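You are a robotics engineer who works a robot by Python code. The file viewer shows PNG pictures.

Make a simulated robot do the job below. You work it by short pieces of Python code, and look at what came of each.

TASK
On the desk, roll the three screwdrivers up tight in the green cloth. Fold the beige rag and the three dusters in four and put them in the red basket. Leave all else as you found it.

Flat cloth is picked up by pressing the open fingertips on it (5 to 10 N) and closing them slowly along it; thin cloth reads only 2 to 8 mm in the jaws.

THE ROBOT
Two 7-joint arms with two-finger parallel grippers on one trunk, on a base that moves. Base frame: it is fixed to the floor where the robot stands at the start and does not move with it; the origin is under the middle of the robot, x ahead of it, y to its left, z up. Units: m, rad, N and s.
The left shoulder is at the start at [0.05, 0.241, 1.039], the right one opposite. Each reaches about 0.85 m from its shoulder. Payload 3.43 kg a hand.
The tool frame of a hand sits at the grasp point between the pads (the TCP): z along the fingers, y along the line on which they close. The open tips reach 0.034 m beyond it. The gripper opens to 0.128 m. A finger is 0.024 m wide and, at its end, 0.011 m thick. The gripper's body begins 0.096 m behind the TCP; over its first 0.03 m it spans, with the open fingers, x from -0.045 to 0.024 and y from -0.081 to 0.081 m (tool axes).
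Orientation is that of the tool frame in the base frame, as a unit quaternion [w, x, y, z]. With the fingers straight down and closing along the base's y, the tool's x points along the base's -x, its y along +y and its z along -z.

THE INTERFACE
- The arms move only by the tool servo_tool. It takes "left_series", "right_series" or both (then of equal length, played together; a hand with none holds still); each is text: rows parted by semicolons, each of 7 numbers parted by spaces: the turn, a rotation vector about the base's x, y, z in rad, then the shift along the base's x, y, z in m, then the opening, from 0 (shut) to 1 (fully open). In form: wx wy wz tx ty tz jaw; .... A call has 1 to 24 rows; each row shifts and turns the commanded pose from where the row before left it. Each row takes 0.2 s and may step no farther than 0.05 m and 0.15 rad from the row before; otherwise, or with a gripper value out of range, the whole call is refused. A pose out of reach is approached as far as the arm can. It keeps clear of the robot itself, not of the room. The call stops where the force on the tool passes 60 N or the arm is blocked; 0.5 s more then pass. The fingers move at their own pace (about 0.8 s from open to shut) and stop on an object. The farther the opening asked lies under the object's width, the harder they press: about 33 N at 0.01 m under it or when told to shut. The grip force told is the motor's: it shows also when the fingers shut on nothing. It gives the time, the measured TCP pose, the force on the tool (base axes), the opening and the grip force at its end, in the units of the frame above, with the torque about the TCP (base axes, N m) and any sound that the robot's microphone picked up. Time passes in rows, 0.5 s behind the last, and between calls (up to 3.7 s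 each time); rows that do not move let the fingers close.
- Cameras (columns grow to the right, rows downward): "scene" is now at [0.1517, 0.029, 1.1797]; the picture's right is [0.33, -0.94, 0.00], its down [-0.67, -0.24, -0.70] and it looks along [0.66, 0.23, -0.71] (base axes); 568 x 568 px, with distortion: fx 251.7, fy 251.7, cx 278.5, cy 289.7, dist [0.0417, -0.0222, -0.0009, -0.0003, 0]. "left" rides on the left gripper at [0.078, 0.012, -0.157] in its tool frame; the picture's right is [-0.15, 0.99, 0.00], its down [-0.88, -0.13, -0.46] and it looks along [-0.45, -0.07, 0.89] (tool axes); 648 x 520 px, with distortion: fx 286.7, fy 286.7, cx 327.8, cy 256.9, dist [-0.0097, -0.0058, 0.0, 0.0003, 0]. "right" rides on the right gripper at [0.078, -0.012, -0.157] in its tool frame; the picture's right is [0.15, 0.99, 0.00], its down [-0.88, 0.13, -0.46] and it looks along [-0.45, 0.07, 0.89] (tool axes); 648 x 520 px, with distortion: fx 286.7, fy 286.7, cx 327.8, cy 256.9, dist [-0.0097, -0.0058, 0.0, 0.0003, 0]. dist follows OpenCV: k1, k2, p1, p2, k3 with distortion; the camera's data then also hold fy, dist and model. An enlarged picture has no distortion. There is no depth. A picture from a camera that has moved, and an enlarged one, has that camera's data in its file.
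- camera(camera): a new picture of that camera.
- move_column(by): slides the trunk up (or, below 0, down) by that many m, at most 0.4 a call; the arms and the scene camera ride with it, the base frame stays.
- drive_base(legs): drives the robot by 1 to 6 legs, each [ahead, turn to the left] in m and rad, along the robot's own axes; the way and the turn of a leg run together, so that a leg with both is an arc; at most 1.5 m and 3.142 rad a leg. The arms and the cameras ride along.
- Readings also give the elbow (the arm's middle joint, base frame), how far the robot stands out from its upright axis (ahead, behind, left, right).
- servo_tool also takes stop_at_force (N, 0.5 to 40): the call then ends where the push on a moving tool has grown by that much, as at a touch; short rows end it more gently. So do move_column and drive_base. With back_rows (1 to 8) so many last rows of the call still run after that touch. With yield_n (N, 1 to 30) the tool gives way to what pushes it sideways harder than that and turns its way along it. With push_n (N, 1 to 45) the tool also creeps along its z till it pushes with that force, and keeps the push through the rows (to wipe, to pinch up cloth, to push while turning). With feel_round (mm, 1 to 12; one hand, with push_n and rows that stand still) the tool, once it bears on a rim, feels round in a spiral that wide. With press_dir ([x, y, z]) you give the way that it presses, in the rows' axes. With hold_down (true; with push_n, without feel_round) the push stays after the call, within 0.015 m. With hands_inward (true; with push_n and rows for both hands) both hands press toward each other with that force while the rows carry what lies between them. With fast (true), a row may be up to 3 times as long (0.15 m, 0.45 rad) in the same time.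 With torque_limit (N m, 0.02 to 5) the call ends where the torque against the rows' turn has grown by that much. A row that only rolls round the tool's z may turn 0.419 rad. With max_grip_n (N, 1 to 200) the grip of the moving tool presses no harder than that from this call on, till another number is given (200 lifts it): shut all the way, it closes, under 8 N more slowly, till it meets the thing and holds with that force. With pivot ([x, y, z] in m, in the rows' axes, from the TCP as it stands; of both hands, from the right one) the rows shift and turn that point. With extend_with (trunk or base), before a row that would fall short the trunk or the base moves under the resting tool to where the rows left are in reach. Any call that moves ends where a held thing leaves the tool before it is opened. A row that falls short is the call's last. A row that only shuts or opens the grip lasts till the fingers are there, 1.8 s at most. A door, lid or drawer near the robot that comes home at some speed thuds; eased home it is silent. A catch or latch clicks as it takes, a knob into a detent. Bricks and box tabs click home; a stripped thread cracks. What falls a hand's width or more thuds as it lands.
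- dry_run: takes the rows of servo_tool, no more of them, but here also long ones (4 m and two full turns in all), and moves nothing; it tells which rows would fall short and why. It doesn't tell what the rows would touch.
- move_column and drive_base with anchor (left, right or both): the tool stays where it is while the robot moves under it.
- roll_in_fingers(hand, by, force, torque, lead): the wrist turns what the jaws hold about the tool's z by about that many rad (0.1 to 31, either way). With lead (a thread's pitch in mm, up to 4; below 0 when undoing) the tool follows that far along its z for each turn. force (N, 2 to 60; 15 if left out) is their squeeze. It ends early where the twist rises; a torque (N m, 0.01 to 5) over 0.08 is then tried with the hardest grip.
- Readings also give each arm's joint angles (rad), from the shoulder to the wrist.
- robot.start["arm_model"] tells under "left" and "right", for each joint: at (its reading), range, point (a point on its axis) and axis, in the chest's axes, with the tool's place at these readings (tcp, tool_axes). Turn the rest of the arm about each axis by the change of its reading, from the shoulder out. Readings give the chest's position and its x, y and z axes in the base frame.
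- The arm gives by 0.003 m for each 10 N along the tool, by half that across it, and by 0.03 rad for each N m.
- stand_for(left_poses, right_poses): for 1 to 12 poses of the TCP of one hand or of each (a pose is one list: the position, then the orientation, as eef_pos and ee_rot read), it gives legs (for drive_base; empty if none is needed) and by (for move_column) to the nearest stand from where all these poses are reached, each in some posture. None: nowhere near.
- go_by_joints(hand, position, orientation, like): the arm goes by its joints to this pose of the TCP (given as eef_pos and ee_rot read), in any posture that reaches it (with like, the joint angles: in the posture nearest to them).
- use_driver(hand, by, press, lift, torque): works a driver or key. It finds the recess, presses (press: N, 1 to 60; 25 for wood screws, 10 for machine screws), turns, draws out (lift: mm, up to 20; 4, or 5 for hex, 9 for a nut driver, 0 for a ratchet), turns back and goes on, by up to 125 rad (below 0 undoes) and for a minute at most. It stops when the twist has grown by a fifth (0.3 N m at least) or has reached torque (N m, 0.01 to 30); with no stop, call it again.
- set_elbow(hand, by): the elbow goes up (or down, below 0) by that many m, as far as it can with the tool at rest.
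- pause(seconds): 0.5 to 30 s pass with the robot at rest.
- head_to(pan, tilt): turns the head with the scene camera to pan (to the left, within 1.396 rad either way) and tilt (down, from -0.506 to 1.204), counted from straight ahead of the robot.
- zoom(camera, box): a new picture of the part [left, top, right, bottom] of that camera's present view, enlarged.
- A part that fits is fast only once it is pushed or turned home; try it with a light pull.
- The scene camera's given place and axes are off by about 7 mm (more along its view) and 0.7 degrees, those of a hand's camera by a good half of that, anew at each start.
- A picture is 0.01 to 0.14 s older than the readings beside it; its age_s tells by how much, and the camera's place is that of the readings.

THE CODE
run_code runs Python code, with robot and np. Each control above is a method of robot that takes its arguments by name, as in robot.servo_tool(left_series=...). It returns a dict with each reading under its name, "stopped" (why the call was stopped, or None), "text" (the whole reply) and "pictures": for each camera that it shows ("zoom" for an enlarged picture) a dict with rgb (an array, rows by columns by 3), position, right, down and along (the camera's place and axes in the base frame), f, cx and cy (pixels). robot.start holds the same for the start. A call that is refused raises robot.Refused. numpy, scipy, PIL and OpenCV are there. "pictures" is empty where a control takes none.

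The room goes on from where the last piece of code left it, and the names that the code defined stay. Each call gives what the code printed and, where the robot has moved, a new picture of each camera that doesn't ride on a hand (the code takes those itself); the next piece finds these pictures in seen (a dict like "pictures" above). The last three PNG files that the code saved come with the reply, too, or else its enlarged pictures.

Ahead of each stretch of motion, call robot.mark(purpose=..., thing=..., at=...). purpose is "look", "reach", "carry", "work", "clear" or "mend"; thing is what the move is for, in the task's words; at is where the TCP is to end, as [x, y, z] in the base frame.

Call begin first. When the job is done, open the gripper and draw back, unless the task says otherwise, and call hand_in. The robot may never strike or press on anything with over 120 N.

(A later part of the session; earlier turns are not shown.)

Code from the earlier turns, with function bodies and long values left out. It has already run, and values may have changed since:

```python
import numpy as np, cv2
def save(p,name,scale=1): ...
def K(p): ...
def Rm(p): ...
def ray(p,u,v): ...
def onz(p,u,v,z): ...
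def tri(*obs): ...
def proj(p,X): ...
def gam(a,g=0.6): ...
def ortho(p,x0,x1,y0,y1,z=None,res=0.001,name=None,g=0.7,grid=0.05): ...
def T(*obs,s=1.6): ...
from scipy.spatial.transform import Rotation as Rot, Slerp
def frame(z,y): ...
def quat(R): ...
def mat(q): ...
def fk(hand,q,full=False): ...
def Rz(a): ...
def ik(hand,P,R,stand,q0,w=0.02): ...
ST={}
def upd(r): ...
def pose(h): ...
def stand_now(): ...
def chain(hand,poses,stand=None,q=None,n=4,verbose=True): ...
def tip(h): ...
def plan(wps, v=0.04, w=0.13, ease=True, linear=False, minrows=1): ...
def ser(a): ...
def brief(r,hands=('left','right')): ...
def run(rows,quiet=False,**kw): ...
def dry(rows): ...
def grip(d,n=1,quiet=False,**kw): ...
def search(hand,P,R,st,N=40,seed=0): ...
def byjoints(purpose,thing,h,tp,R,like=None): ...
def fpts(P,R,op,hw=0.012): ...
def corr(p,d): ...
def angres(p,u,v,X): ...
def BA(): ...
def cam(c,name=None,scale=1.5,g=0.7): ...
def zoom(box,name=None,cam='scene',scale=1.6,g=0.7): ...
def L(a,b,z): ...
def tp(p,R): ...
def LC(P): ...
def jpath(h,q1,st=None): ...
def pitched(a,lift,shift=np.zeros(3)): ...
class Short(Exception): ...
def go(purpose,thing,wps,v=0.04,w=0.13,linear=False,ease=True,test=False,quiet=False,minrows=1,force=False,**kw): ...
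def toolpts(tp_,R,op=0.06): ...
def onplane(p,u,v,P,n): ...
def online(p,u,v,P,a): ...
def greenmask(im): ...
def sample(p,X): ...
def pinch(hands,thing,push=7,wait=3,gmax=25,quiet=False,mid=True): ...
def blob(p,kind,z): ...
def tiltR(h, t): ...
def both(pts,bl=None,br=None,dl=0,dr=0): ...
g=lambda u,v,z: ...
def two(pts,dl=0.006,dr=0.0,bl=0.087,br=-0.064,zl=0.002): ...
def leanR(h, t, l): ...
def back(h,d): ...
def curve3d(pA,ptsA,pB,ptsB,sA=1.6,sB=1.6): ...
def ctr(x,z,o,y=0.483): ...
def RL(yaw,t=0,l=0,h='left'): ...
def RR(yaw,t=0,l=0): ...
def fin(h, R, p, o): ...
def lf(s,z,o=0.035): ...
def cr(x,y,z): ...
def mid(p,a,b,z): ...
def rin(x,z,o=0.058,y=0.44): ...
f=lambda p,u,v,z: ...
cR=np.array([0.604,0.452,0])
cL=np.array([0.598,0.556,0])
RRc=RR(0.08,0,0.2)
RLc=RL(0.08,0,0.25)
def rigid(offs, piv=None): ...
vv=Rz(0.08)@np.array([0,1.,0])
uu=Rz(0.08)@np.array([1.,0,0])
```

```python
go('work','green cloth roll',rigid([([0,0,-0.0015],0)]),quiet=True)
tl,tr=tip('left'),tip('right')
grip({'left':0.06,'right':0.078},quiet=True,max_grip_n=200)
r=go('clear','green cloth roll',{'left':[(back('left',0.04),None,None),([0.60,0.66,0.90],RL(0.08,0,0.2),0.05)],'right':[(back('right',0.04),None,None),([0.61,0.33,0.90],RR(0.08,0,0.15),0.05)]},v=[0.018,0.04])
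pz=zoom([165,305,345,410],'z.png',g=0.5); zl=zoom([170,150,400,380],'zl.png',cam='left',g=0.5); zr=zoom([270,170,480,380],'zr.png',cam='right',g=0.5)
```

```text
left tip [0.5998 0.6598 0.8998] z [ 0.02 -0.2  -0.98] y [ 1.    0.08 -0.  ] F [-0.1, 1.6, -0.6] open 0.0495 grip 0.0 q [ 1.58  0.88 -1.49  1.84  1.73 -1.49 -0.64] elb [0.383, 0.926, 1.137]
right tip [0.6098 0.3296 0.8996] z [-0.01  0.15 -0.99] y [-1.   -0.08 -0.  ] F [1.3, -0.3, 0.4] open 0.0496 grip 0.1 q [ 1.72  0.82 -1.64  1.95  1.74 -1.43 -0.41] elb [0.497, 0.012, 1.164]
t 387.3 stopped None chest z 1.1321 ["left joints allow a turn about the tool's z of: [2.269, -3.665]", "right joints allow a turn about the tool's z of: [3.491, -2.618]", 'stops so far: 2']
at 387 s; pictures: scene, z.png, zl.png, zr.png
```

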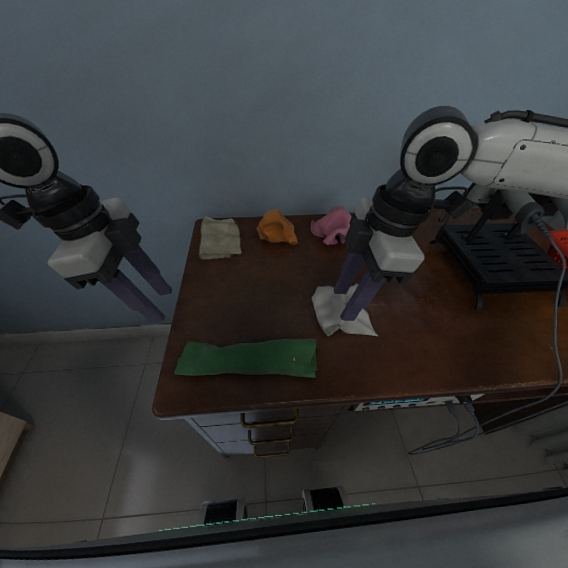

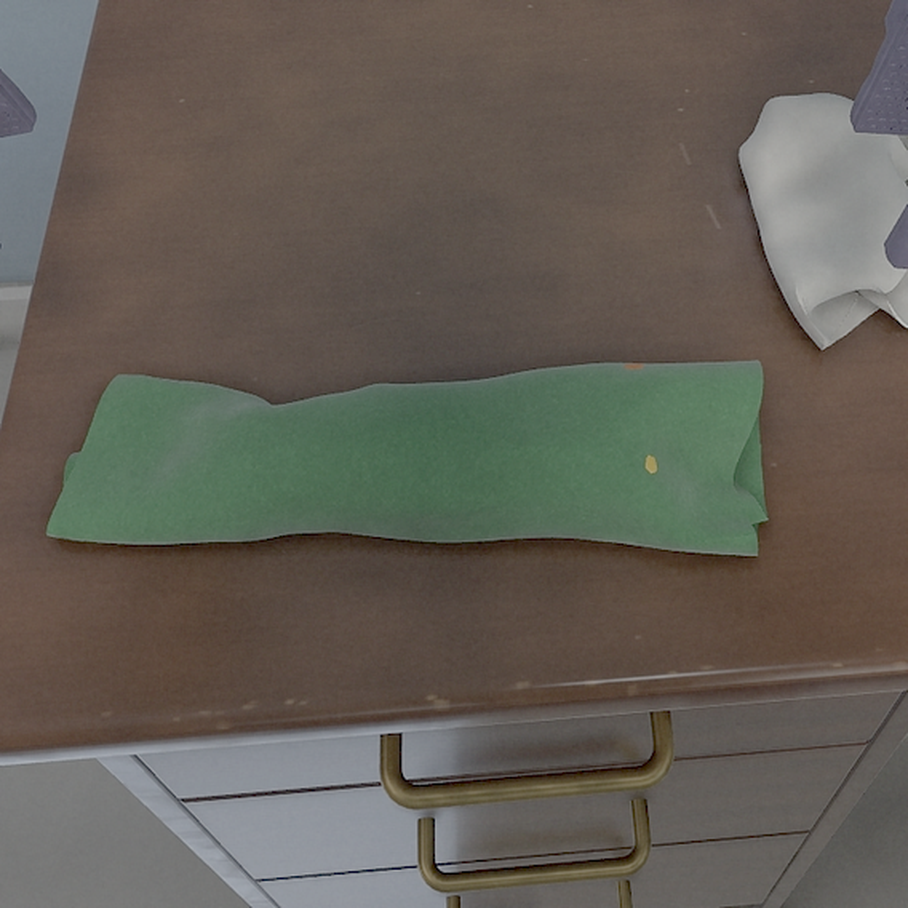

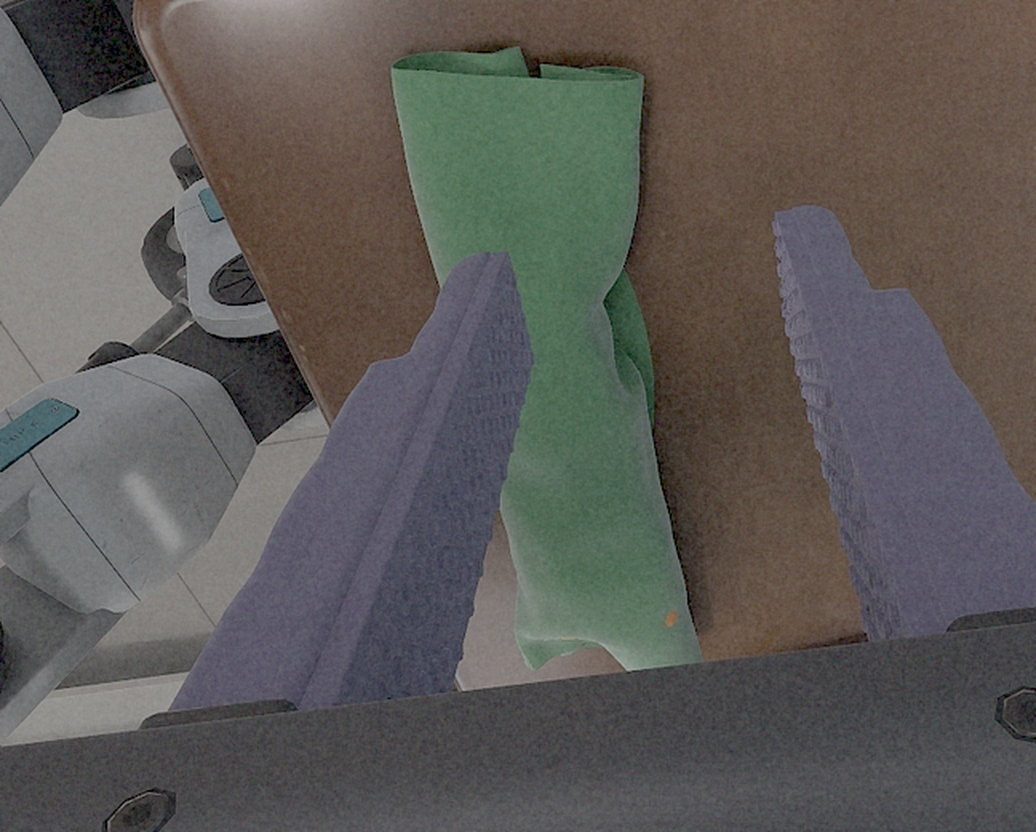

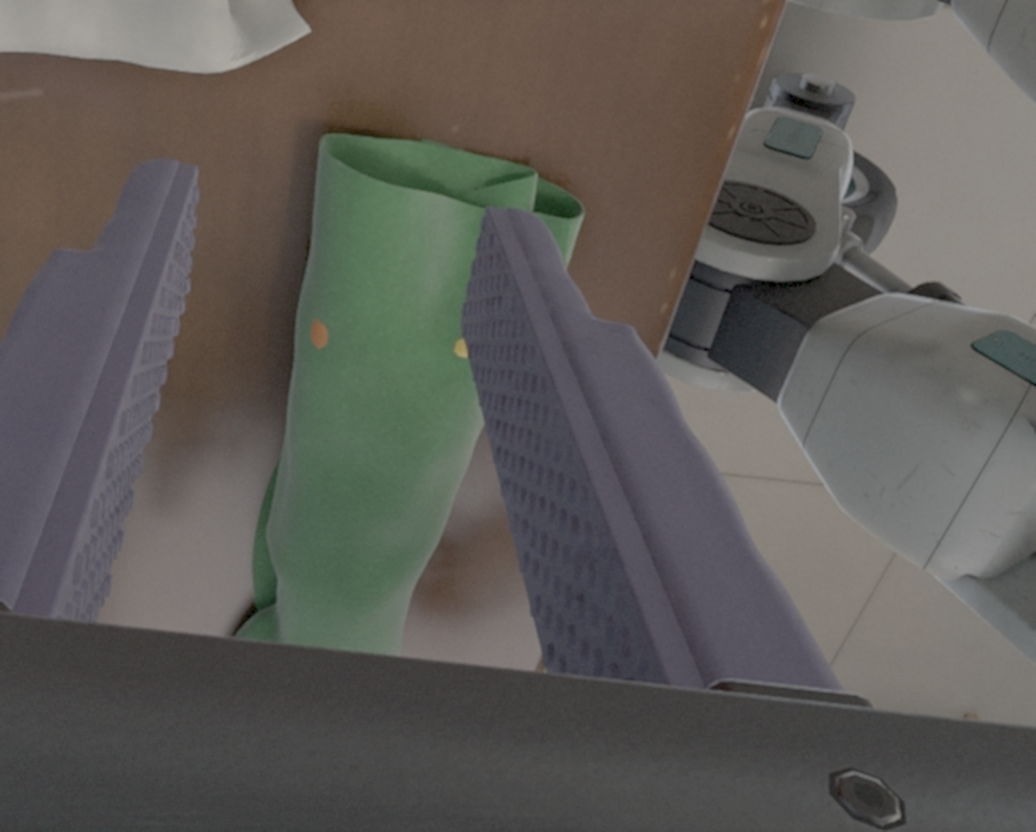

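```python
pa=zoom([190,205,255,270],'a.png',g=0.6); pb=zoom([245,195,310,260],'b.png',g=0.6); pr=cam('right','r.png')
```

```text
at 387 s; pictures: a.png, b.png, r.png
```

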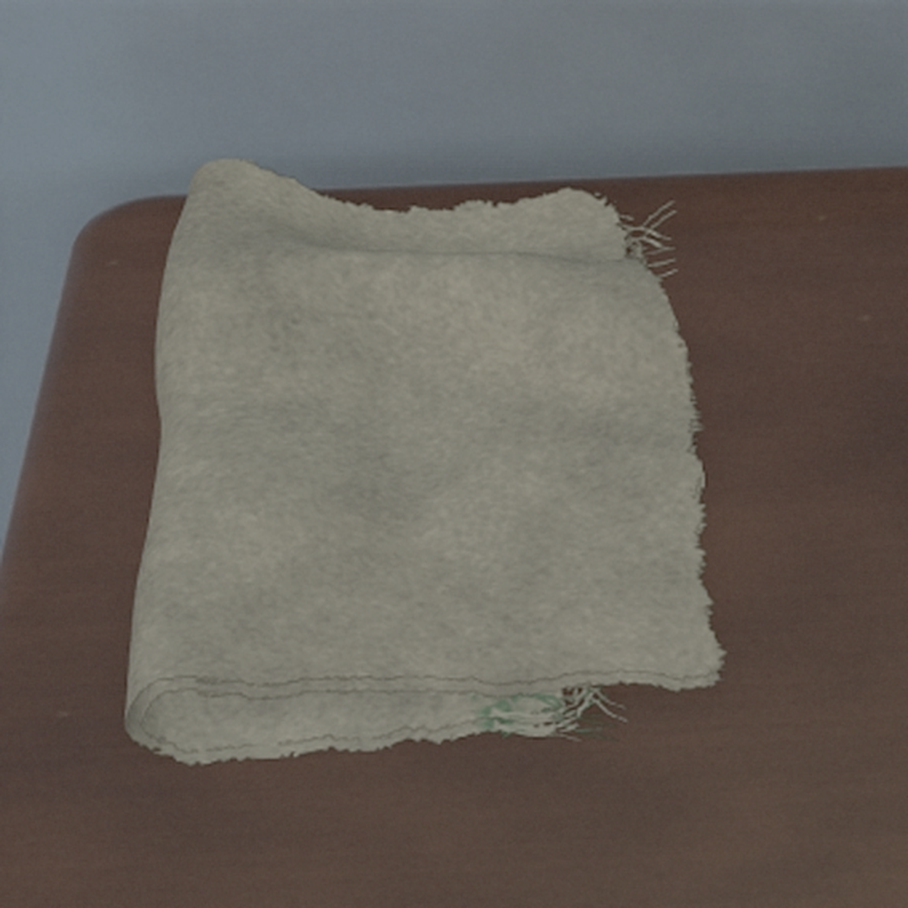

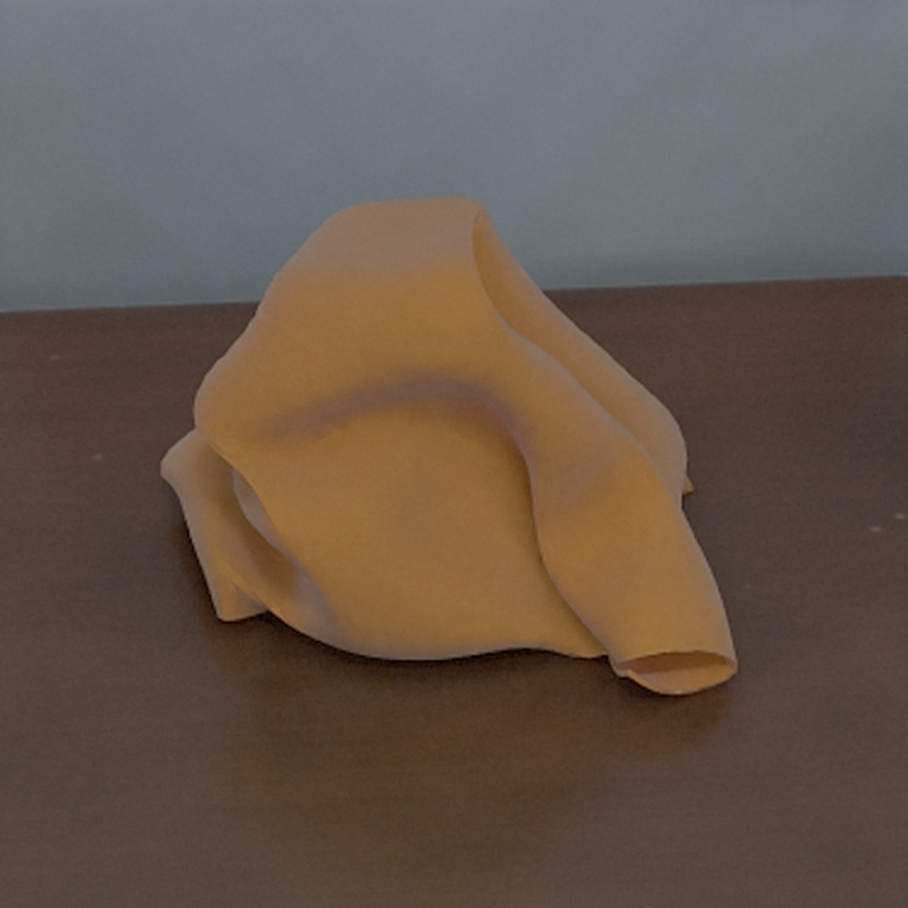

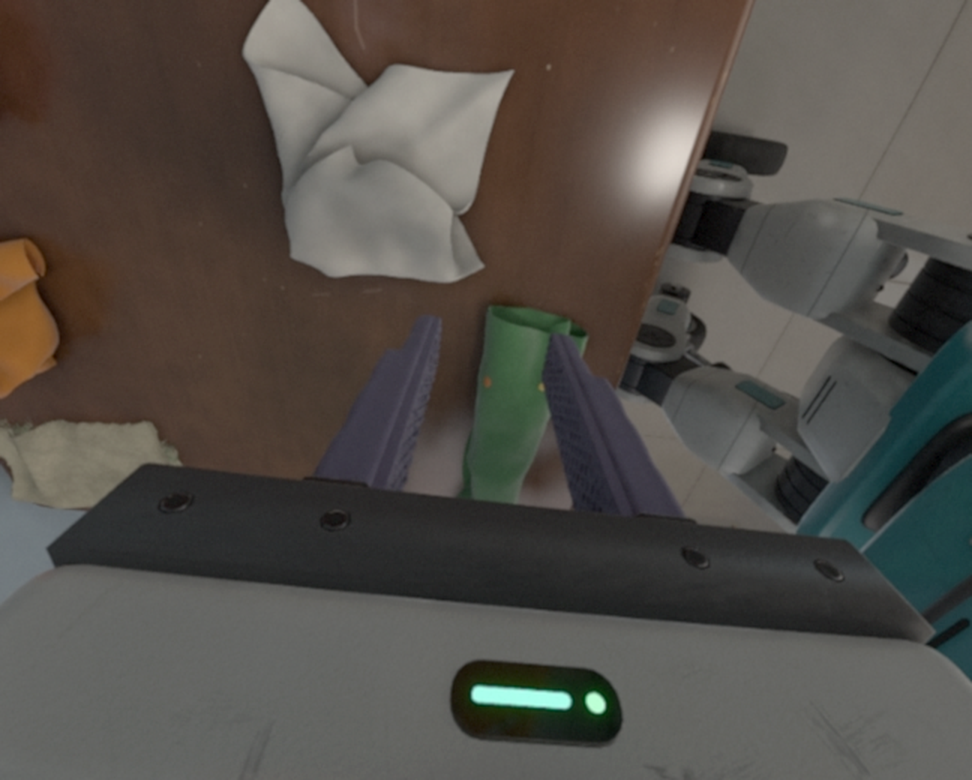

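```python
pl=cam('left','l.png'); pw=zoom([300,270,395,365],'a.png',g=0.8); zw=zoom([145,0,355,210],'b.png',cam='right',g=0.8)
print(ST['stands out'])
```

```text
[0.52, 0.28, 0.53, 0.52]
at 387 s; pictures: l.png, a.png, b.png
```

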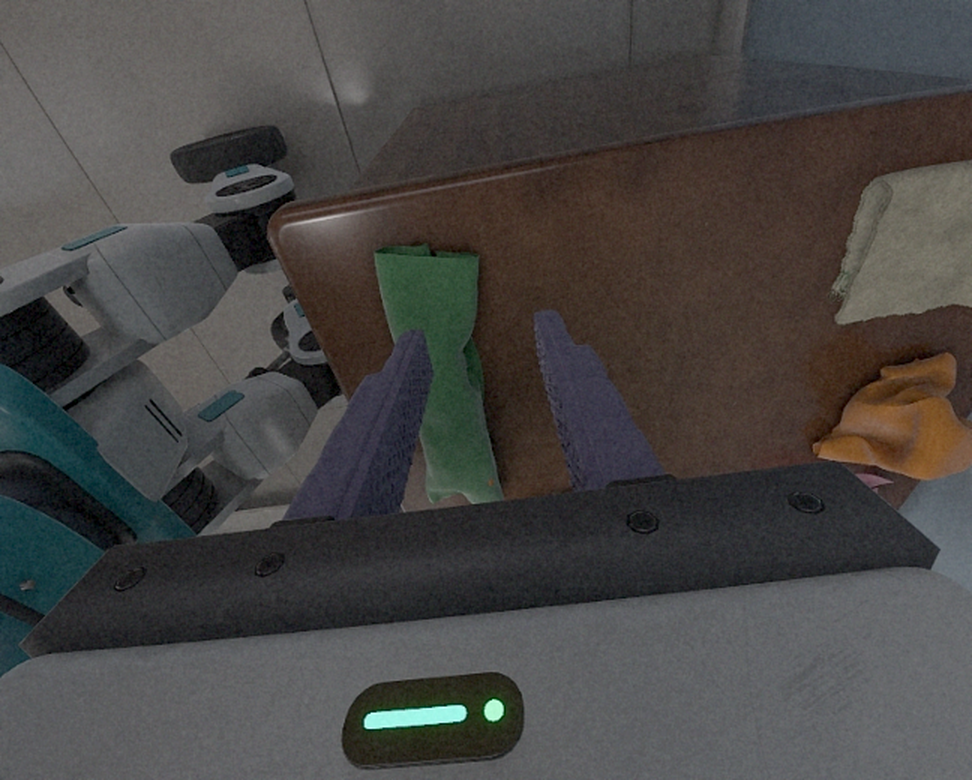

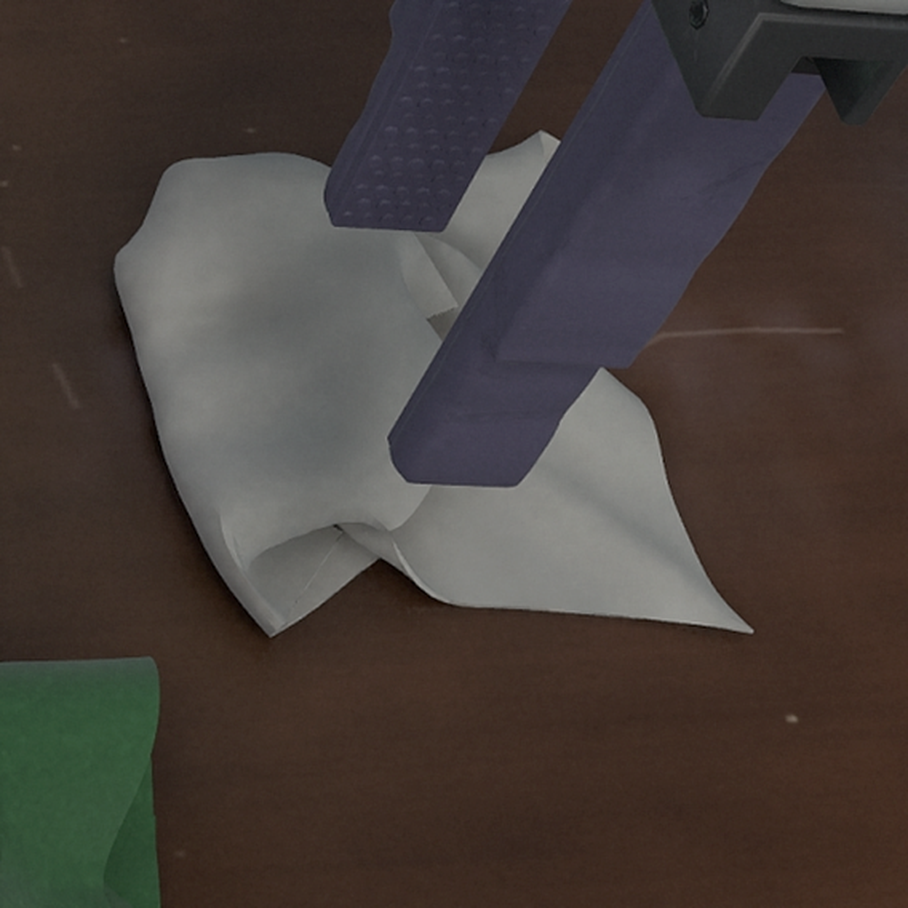

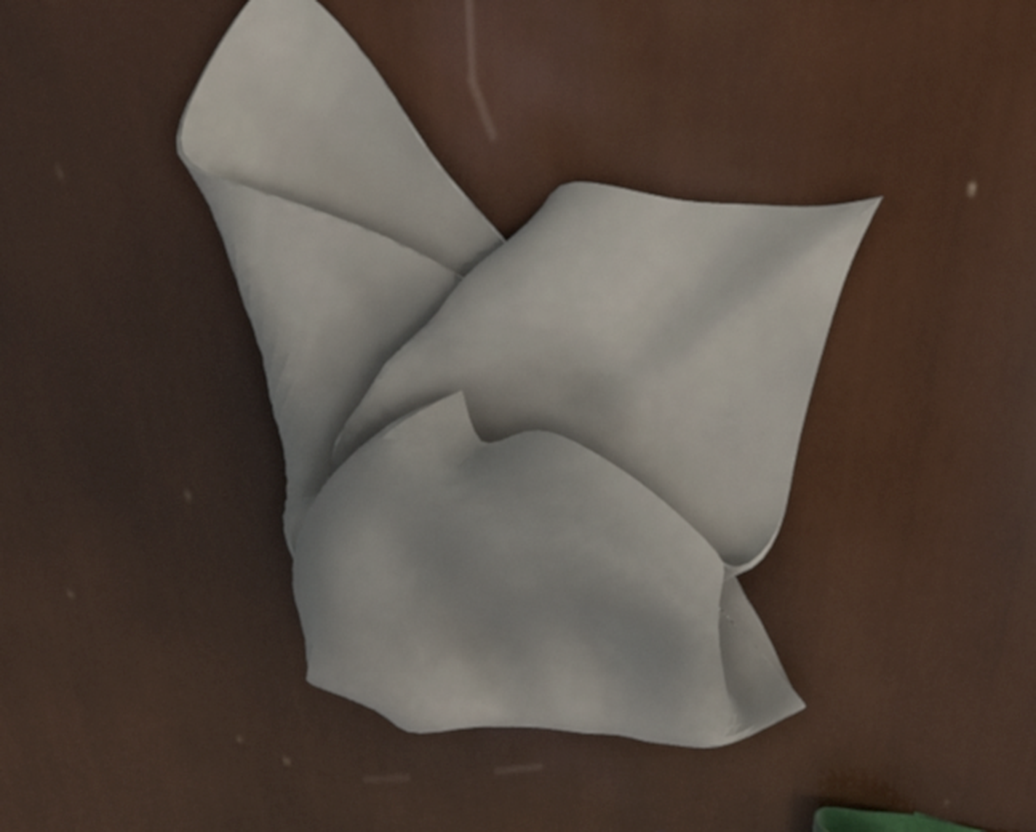

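```python
robot.mark(purpose='reach',thing='white duster',at=[0.667,0.01,0.934])
r=upd(robot.drive_base(legs=[[-0.1,1.454],[-0.355,0.0],[0.19,-1.52]])); brief(r); print(ST['robot x, y, heading'])
```

```text
left tip [0.6694 0.3427 0.8996] z [ 0.   -0.21 -0.98] y [ 1.    0.02 -0.  ] F [1.2, 1.2, -0.1] open 0.0495 grip 0.0 q [ 1.58  0.88 -1.48  1.84  1.73 -1.49 -0.65] elb [0.468, 0.62, 1.136]
right tip [0.6608 0.0121 0.9002] z [-0.01  0.15 -0.99] y [-1.   -0.02  0.  ] F [1.1, -0.9, -0.5] open 0.0496 grip 0.0 q [ 1.72  0.82 -1.64  1.95  1.74 -1.44 -0.41] elb [0.532, -0.299, 1.164]
t 396.9 stopped None chest z 1.1321 ['stops so far: 2']
[0.2311, 0.1406, 0.057]
at 397 s; pictures: scene
```

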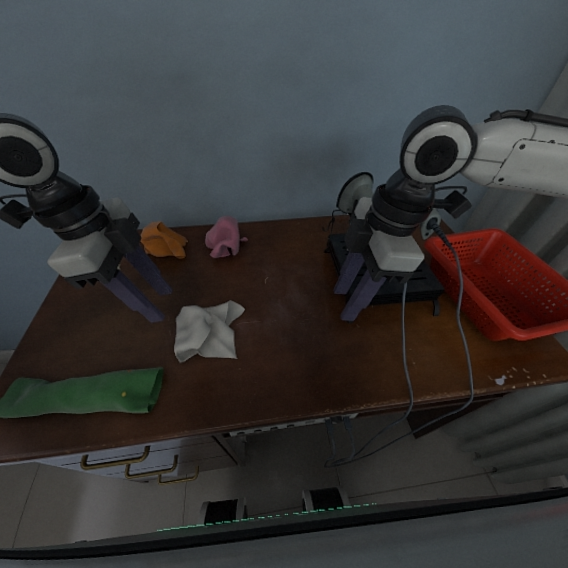

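```python
pw2=zoom([165,285,255,375],'a.png',g=0.8); pl=cam('left','l.png'); pk=zoom([410,200,568,358],'b.png',g=0.6)
print('A',T((pw,753,631),(zw,881,197)),'B',T((pw,272,637),(zw,804,707)),'C',T((pw,457,307),(zw,462,392)))
```

```text
A (array([0.6246, 0.2194, 0.7638]), [0.0005, 0.0005]) B (array([0.6165, 0.3368, 0.7705]), [0.0, 0.0]) C (array([0.7139, 0.2787, 0.7732]), [0.0001, 0.0001])
at 397 s; pictures: a.png, l.png, b.png
```

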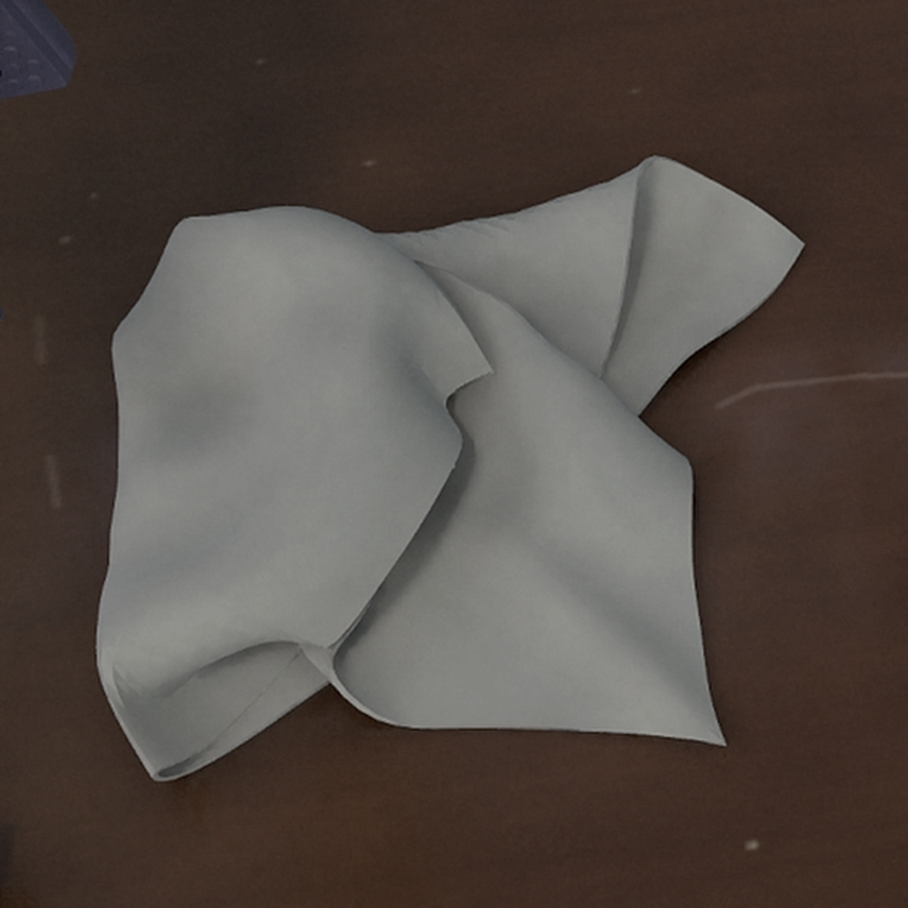

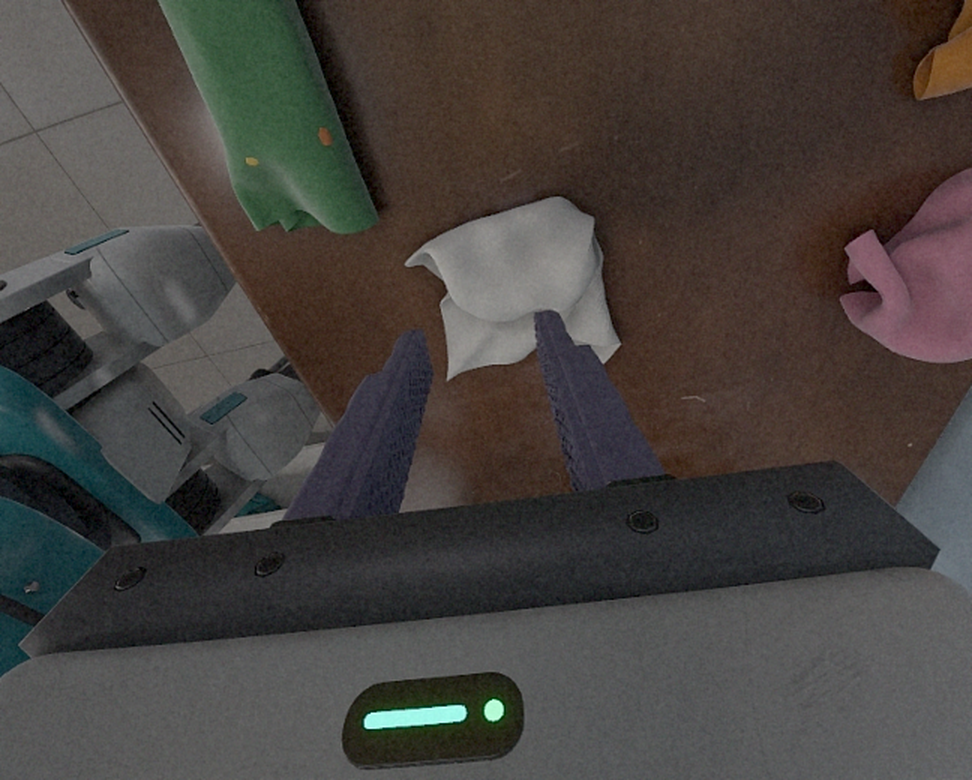

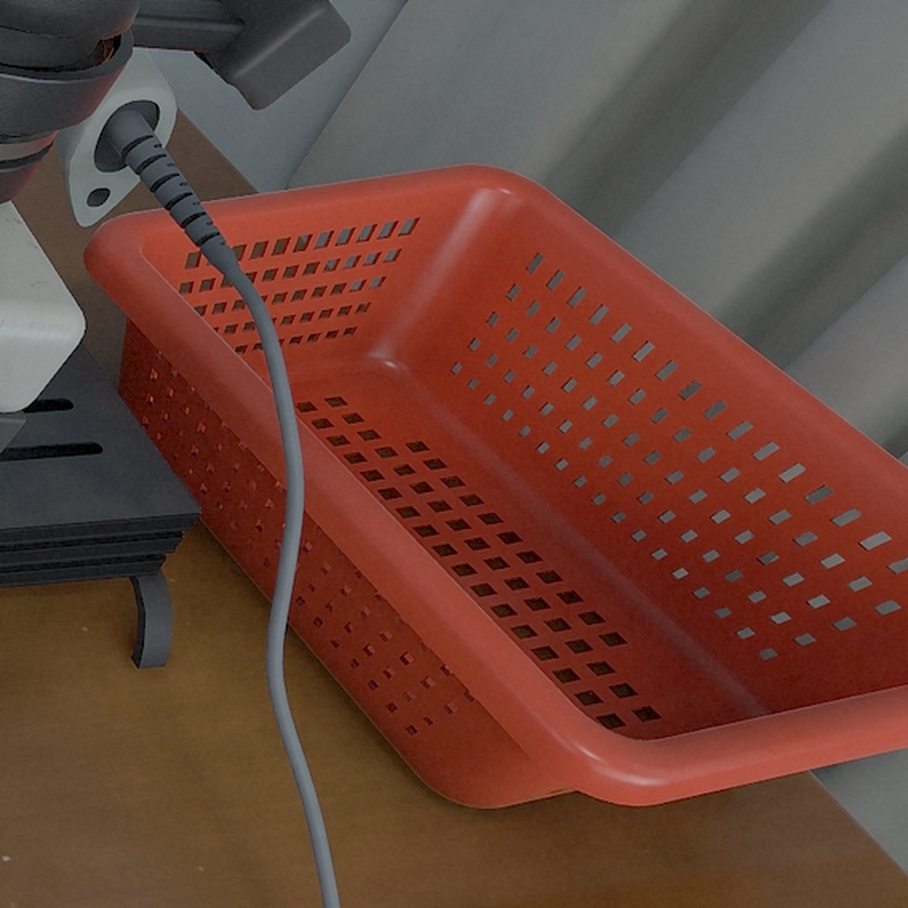

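```python
f=lambda p,u,v,z: onz(p,u/1.6,v/1.6,z).round(4)
print('A',tri((pw2,725/1.6,745/1.6),(pl,447/1.5,380/1.5)),f(pw2,725,745,0.763),'Aedge',f(pw2,700,600,0.764),f(pw2,692,465,0.768),'Aside',f(pw2,560,729,0.764))
print('D',f(pw2,803,243,0.763),'Dedge',f(pw2,760,303,0.763),f(pw2,690,360,0.763),f(pw2,640,415,0.763),'Dside',f(pw2,740,192,0.763),f(pw2,655,157,0.768))
print(T((pw2,655,157),(zw,180,150)),T((pw2,692,465),(zw,570,183)),T((pw2,605,378),(zw,462,275)))
_=ortho(pw2,0.58,0.84,0.14,0.40,res=0.0003,name='o.png',g=0.9,z=0.765,grid=0.02)
```

```text
A (array([0.6238, 0.2209, 0.7652]), [0.0002, 0.0002]) [0.6246 0.2214 0.763 ] Aedge [0.6585 0.2292 0.764 ] [0.6906 0.233  0.768 ] Aside [0.6289 0.2566 0.764 ]
D [0.7559 0.2117 0.763 ] Dedge [0.7383 0.2212 0.763 ] [0.7224 0.2367 0.763 ] [0.7075 0.2471 0.763 ] Dside [0.7721 0.2283 0.763 ] [0.7799 0.2494 0.768 ]
(array([0.7732, 0.2463, 0.7776]), [0.0013, 0.0013]) (array([0.6936, 0.233 , 0.7637]), [0.0009, 0.0009]) (array([0.717 , 0.2557, 0.7647]), [0.0003, 0.0003])
at 397 s; pictures: o.png
```

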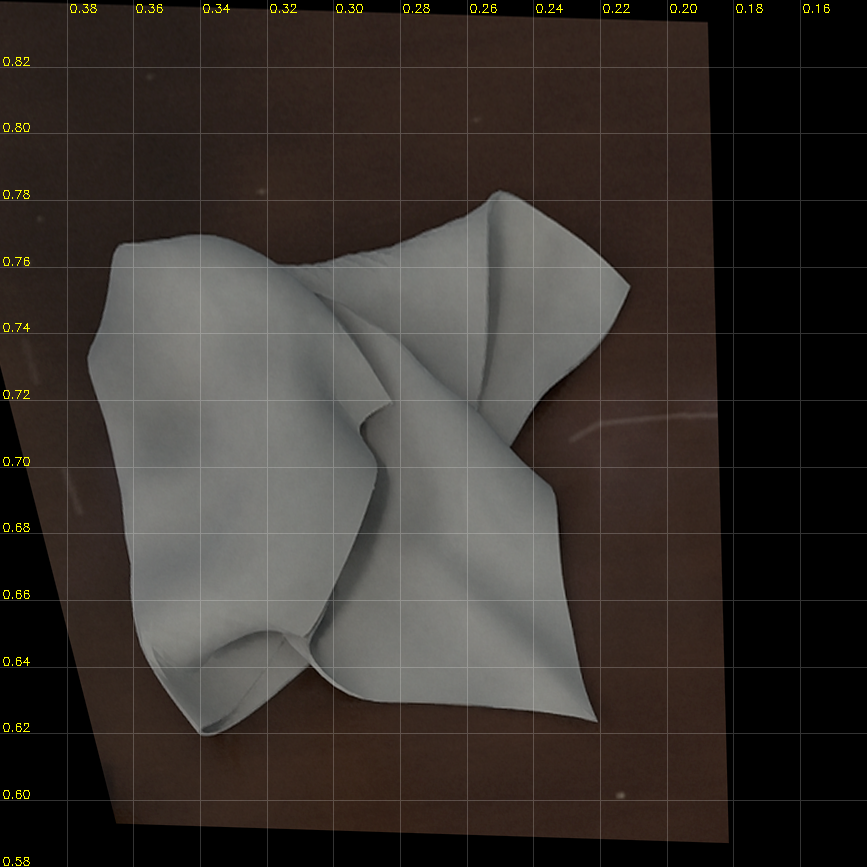

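```python
pD=np.array([0.7485,0.2365,0]); RD=RR(0.1)
r=go('reach','white duster',{'right':[([0.72,0.17,0.86],RR(0.08,0,0.05),0.035),(pD+[0,-0.004,0.80],RD,0.029),(pD+[0,0,0.775],RD,0.029)],
 'left':[([0.64,0.37,0.89],RL(0.35,0,0.15),0.04),([0.62,0.39,0.88],RL(0.7,0,0.1),0.03),([0.615,0.39,0.88],RL(0.85,0,0.1),0.03)]},v=[0.04,0.035,0.015])
zr=zoom([230,130,430,330],'zr.png',cam='right',g=0.8)
```

```text
right tip [0.7489 0.2366 0.7748] z [ 0.  0. -1.] y [-0.99 -0.1  -0.  ] F [1.1, -1.2, 0.2] open 0.0296 grip 0.1 q [ 1.48 -0.15 -1.76  0.87  1.62 -1.37 -0.59] elb [0.593, -0.015, 1.102]
left tip [0.6161 0.3903 0.8795] z [ 0.08 -0.06 -0.99] y [0.66 0.75 0.  ] F [-0.1, 1.0, 0.6] open 0.0311 grip 0.0 q [ 1.59  1.06 -1.54  2.14  1.57 -1.51  0.3 ] elb [0.421, 0.652, 1.137]
t 399.4 stopped None chest z 1.1331 ["left joints allow a turn about the tool's z of: [3.316, -2.618]", "right joints allow a turn about the tool's z of: [3.491, -2.269]", 'stops so far: 2']
at 399 s; pictures: scene, zr.png
```

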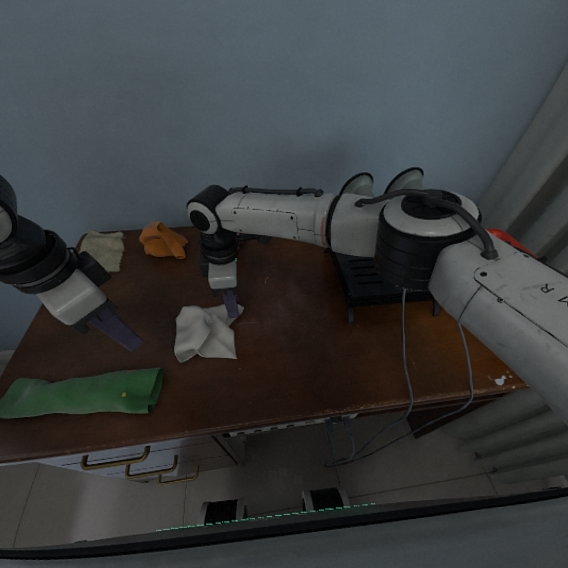

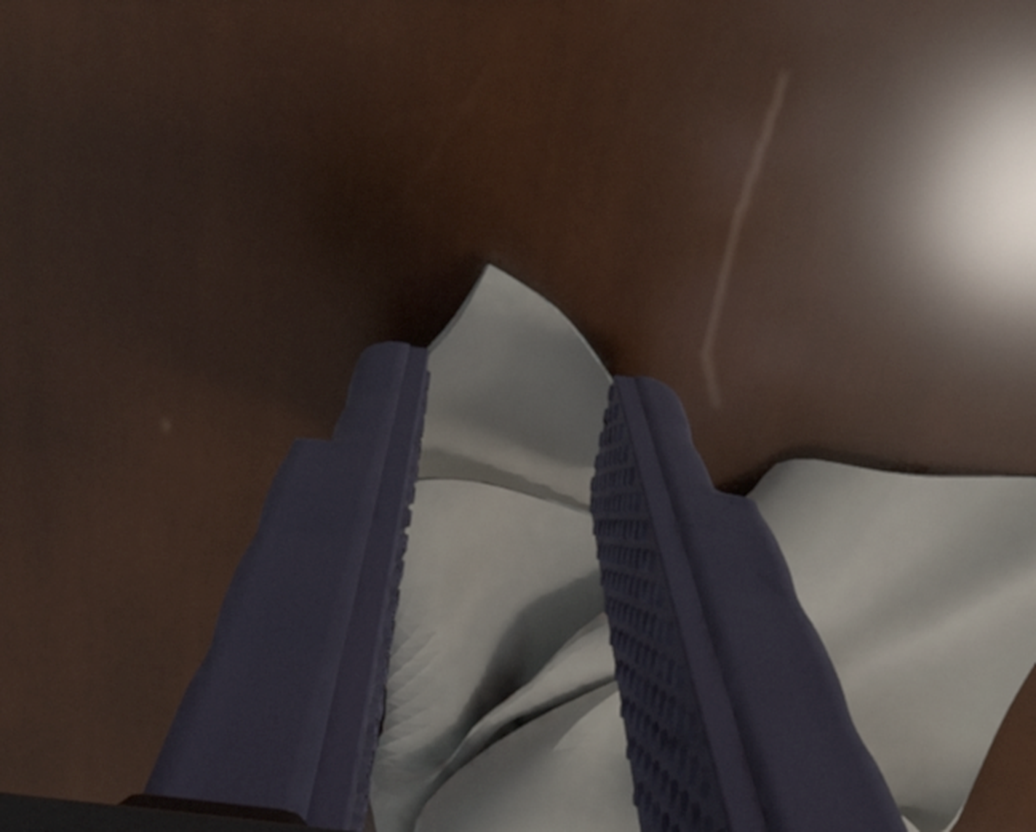

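```python
go('reach','white duster',{'right':[(np.array([0.749,0.2315,0.7648]),RD,None)]},v=0.008,quiet=True)
r=pinch(['right'],'white duster',push=7,wait=2,gmax=7.5)
if ST['right_opening']>0.0008:
    r=go('work','white duster',{'right':[([0.749,0.222,0.775],RR(0.05),None),([0.748,0.17,0.795],RR(-0.2,0,0.05),None),([0.74,0.115,0.80],RR(-0.5,0,0.1),None)],
     'left':[([0.616,0.385,0.878],RL(0.9,0,0.1),None),([0.625,0.33,0.86],RL(1.2,0,0.05),None),([0.635,0.265,0.835],RL(1.55,0,0.0),0.029)]},v=[0.012,0.03,0.03],max_grip_n=25)
pw2=zoom([165,270,295,400],'a.png',g=0.8); pl=cam('left','l.png',g=0.8); pr=cam('right','r.png',g=0.8)
```

```text
right tip [0.7495 0.2318 0.7618] z [ 0.  0. -1.] y [-1.  -0.1 -0. ] F [-0.6, -1.9, 7.6] open 0.0 grip 3.6 q [ 1.45 -0.15 -1.77  0.86  1.6  -1.36 -0.59] elb [0.592, -0.017, 1.094]
t 406.1 stopped None chest z 1.1331 ["right joints allow a turn about the tool's z of: [3.491, -2.269]", 'stops so far: 2']
at 406 s; pictures: scene, a.png, l.png, r.png
```

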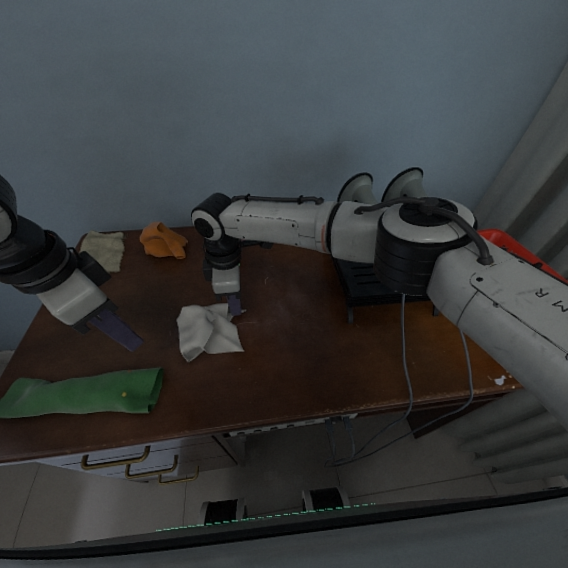

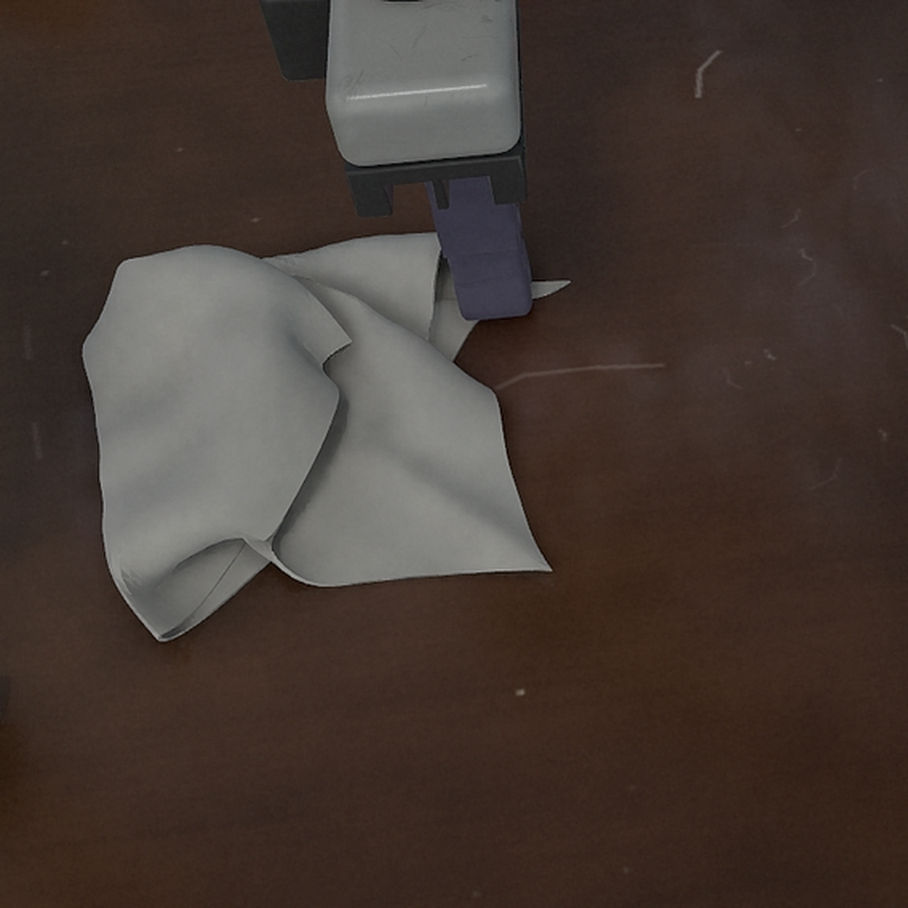

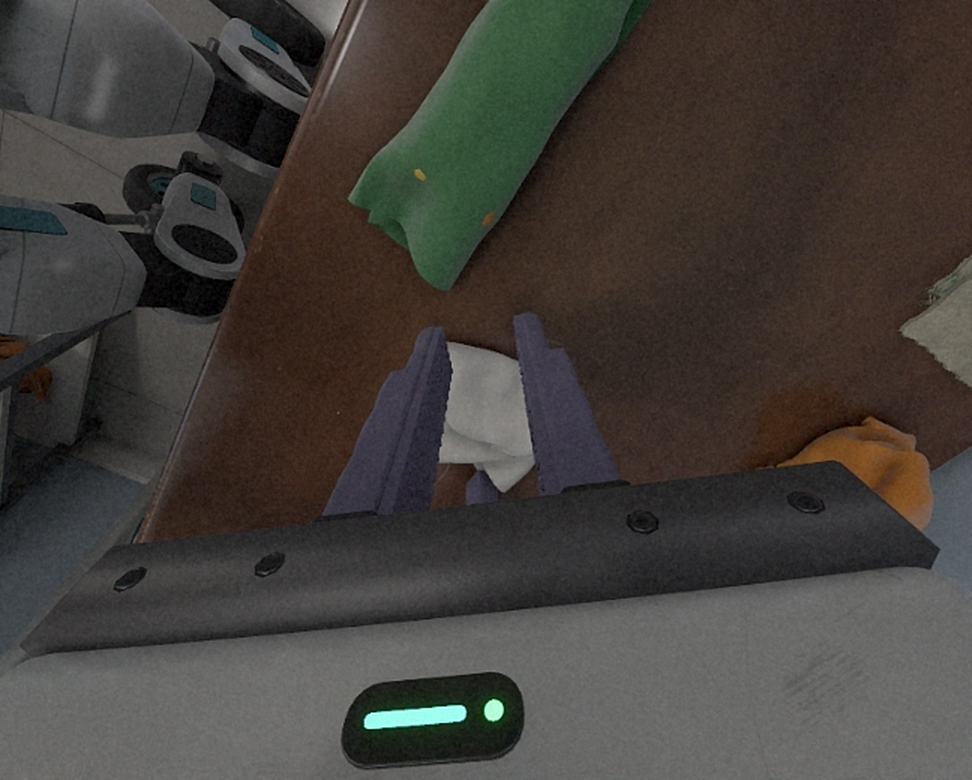

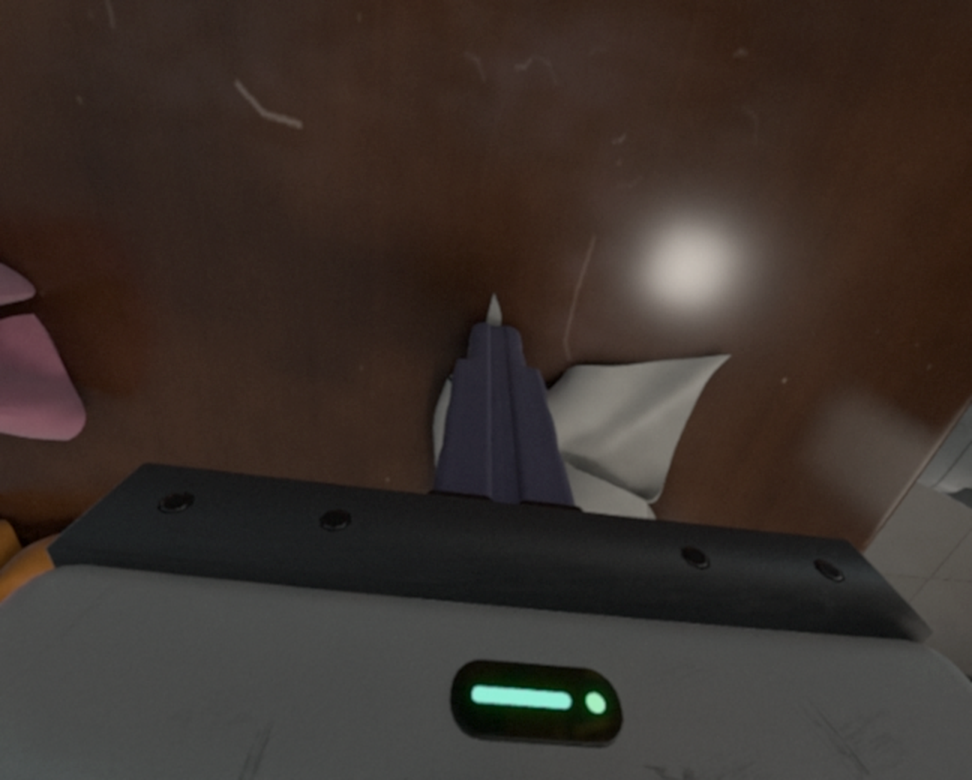

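```python
r=go('work','white duster',{'right':[([0.749,0.226,0.774],RR(0.07),None),([0.749,0.212,0.783],RR(0.0),None)]},v=0.01,max_grip_n=25)
pw2=zoom([165,270,295,400],'a.png',g=0.8); zr=zoom([230,130,430,330],'zr.png',cam='right',g=0.8)
```

```text
right tip [0.7482 0.2121 0.7785] z [-0.  0. -1.] y [-1. -0. -0.] F [1.3, -0.1, -1.0] open 0.0 grip 3.5 q [ 1.49 -0.06 -1.75  0.99  1.6  -1.38 -0.46] elb [0.6, -0.044, 1.104]
t 407.4 stopped None chest z 1.1331 ["right joints allow a turn about the tool's z of: [3.491, -2.443]", 'stops so far: 2']
at 407 s; pictures: scene, a.png, zr.png
```

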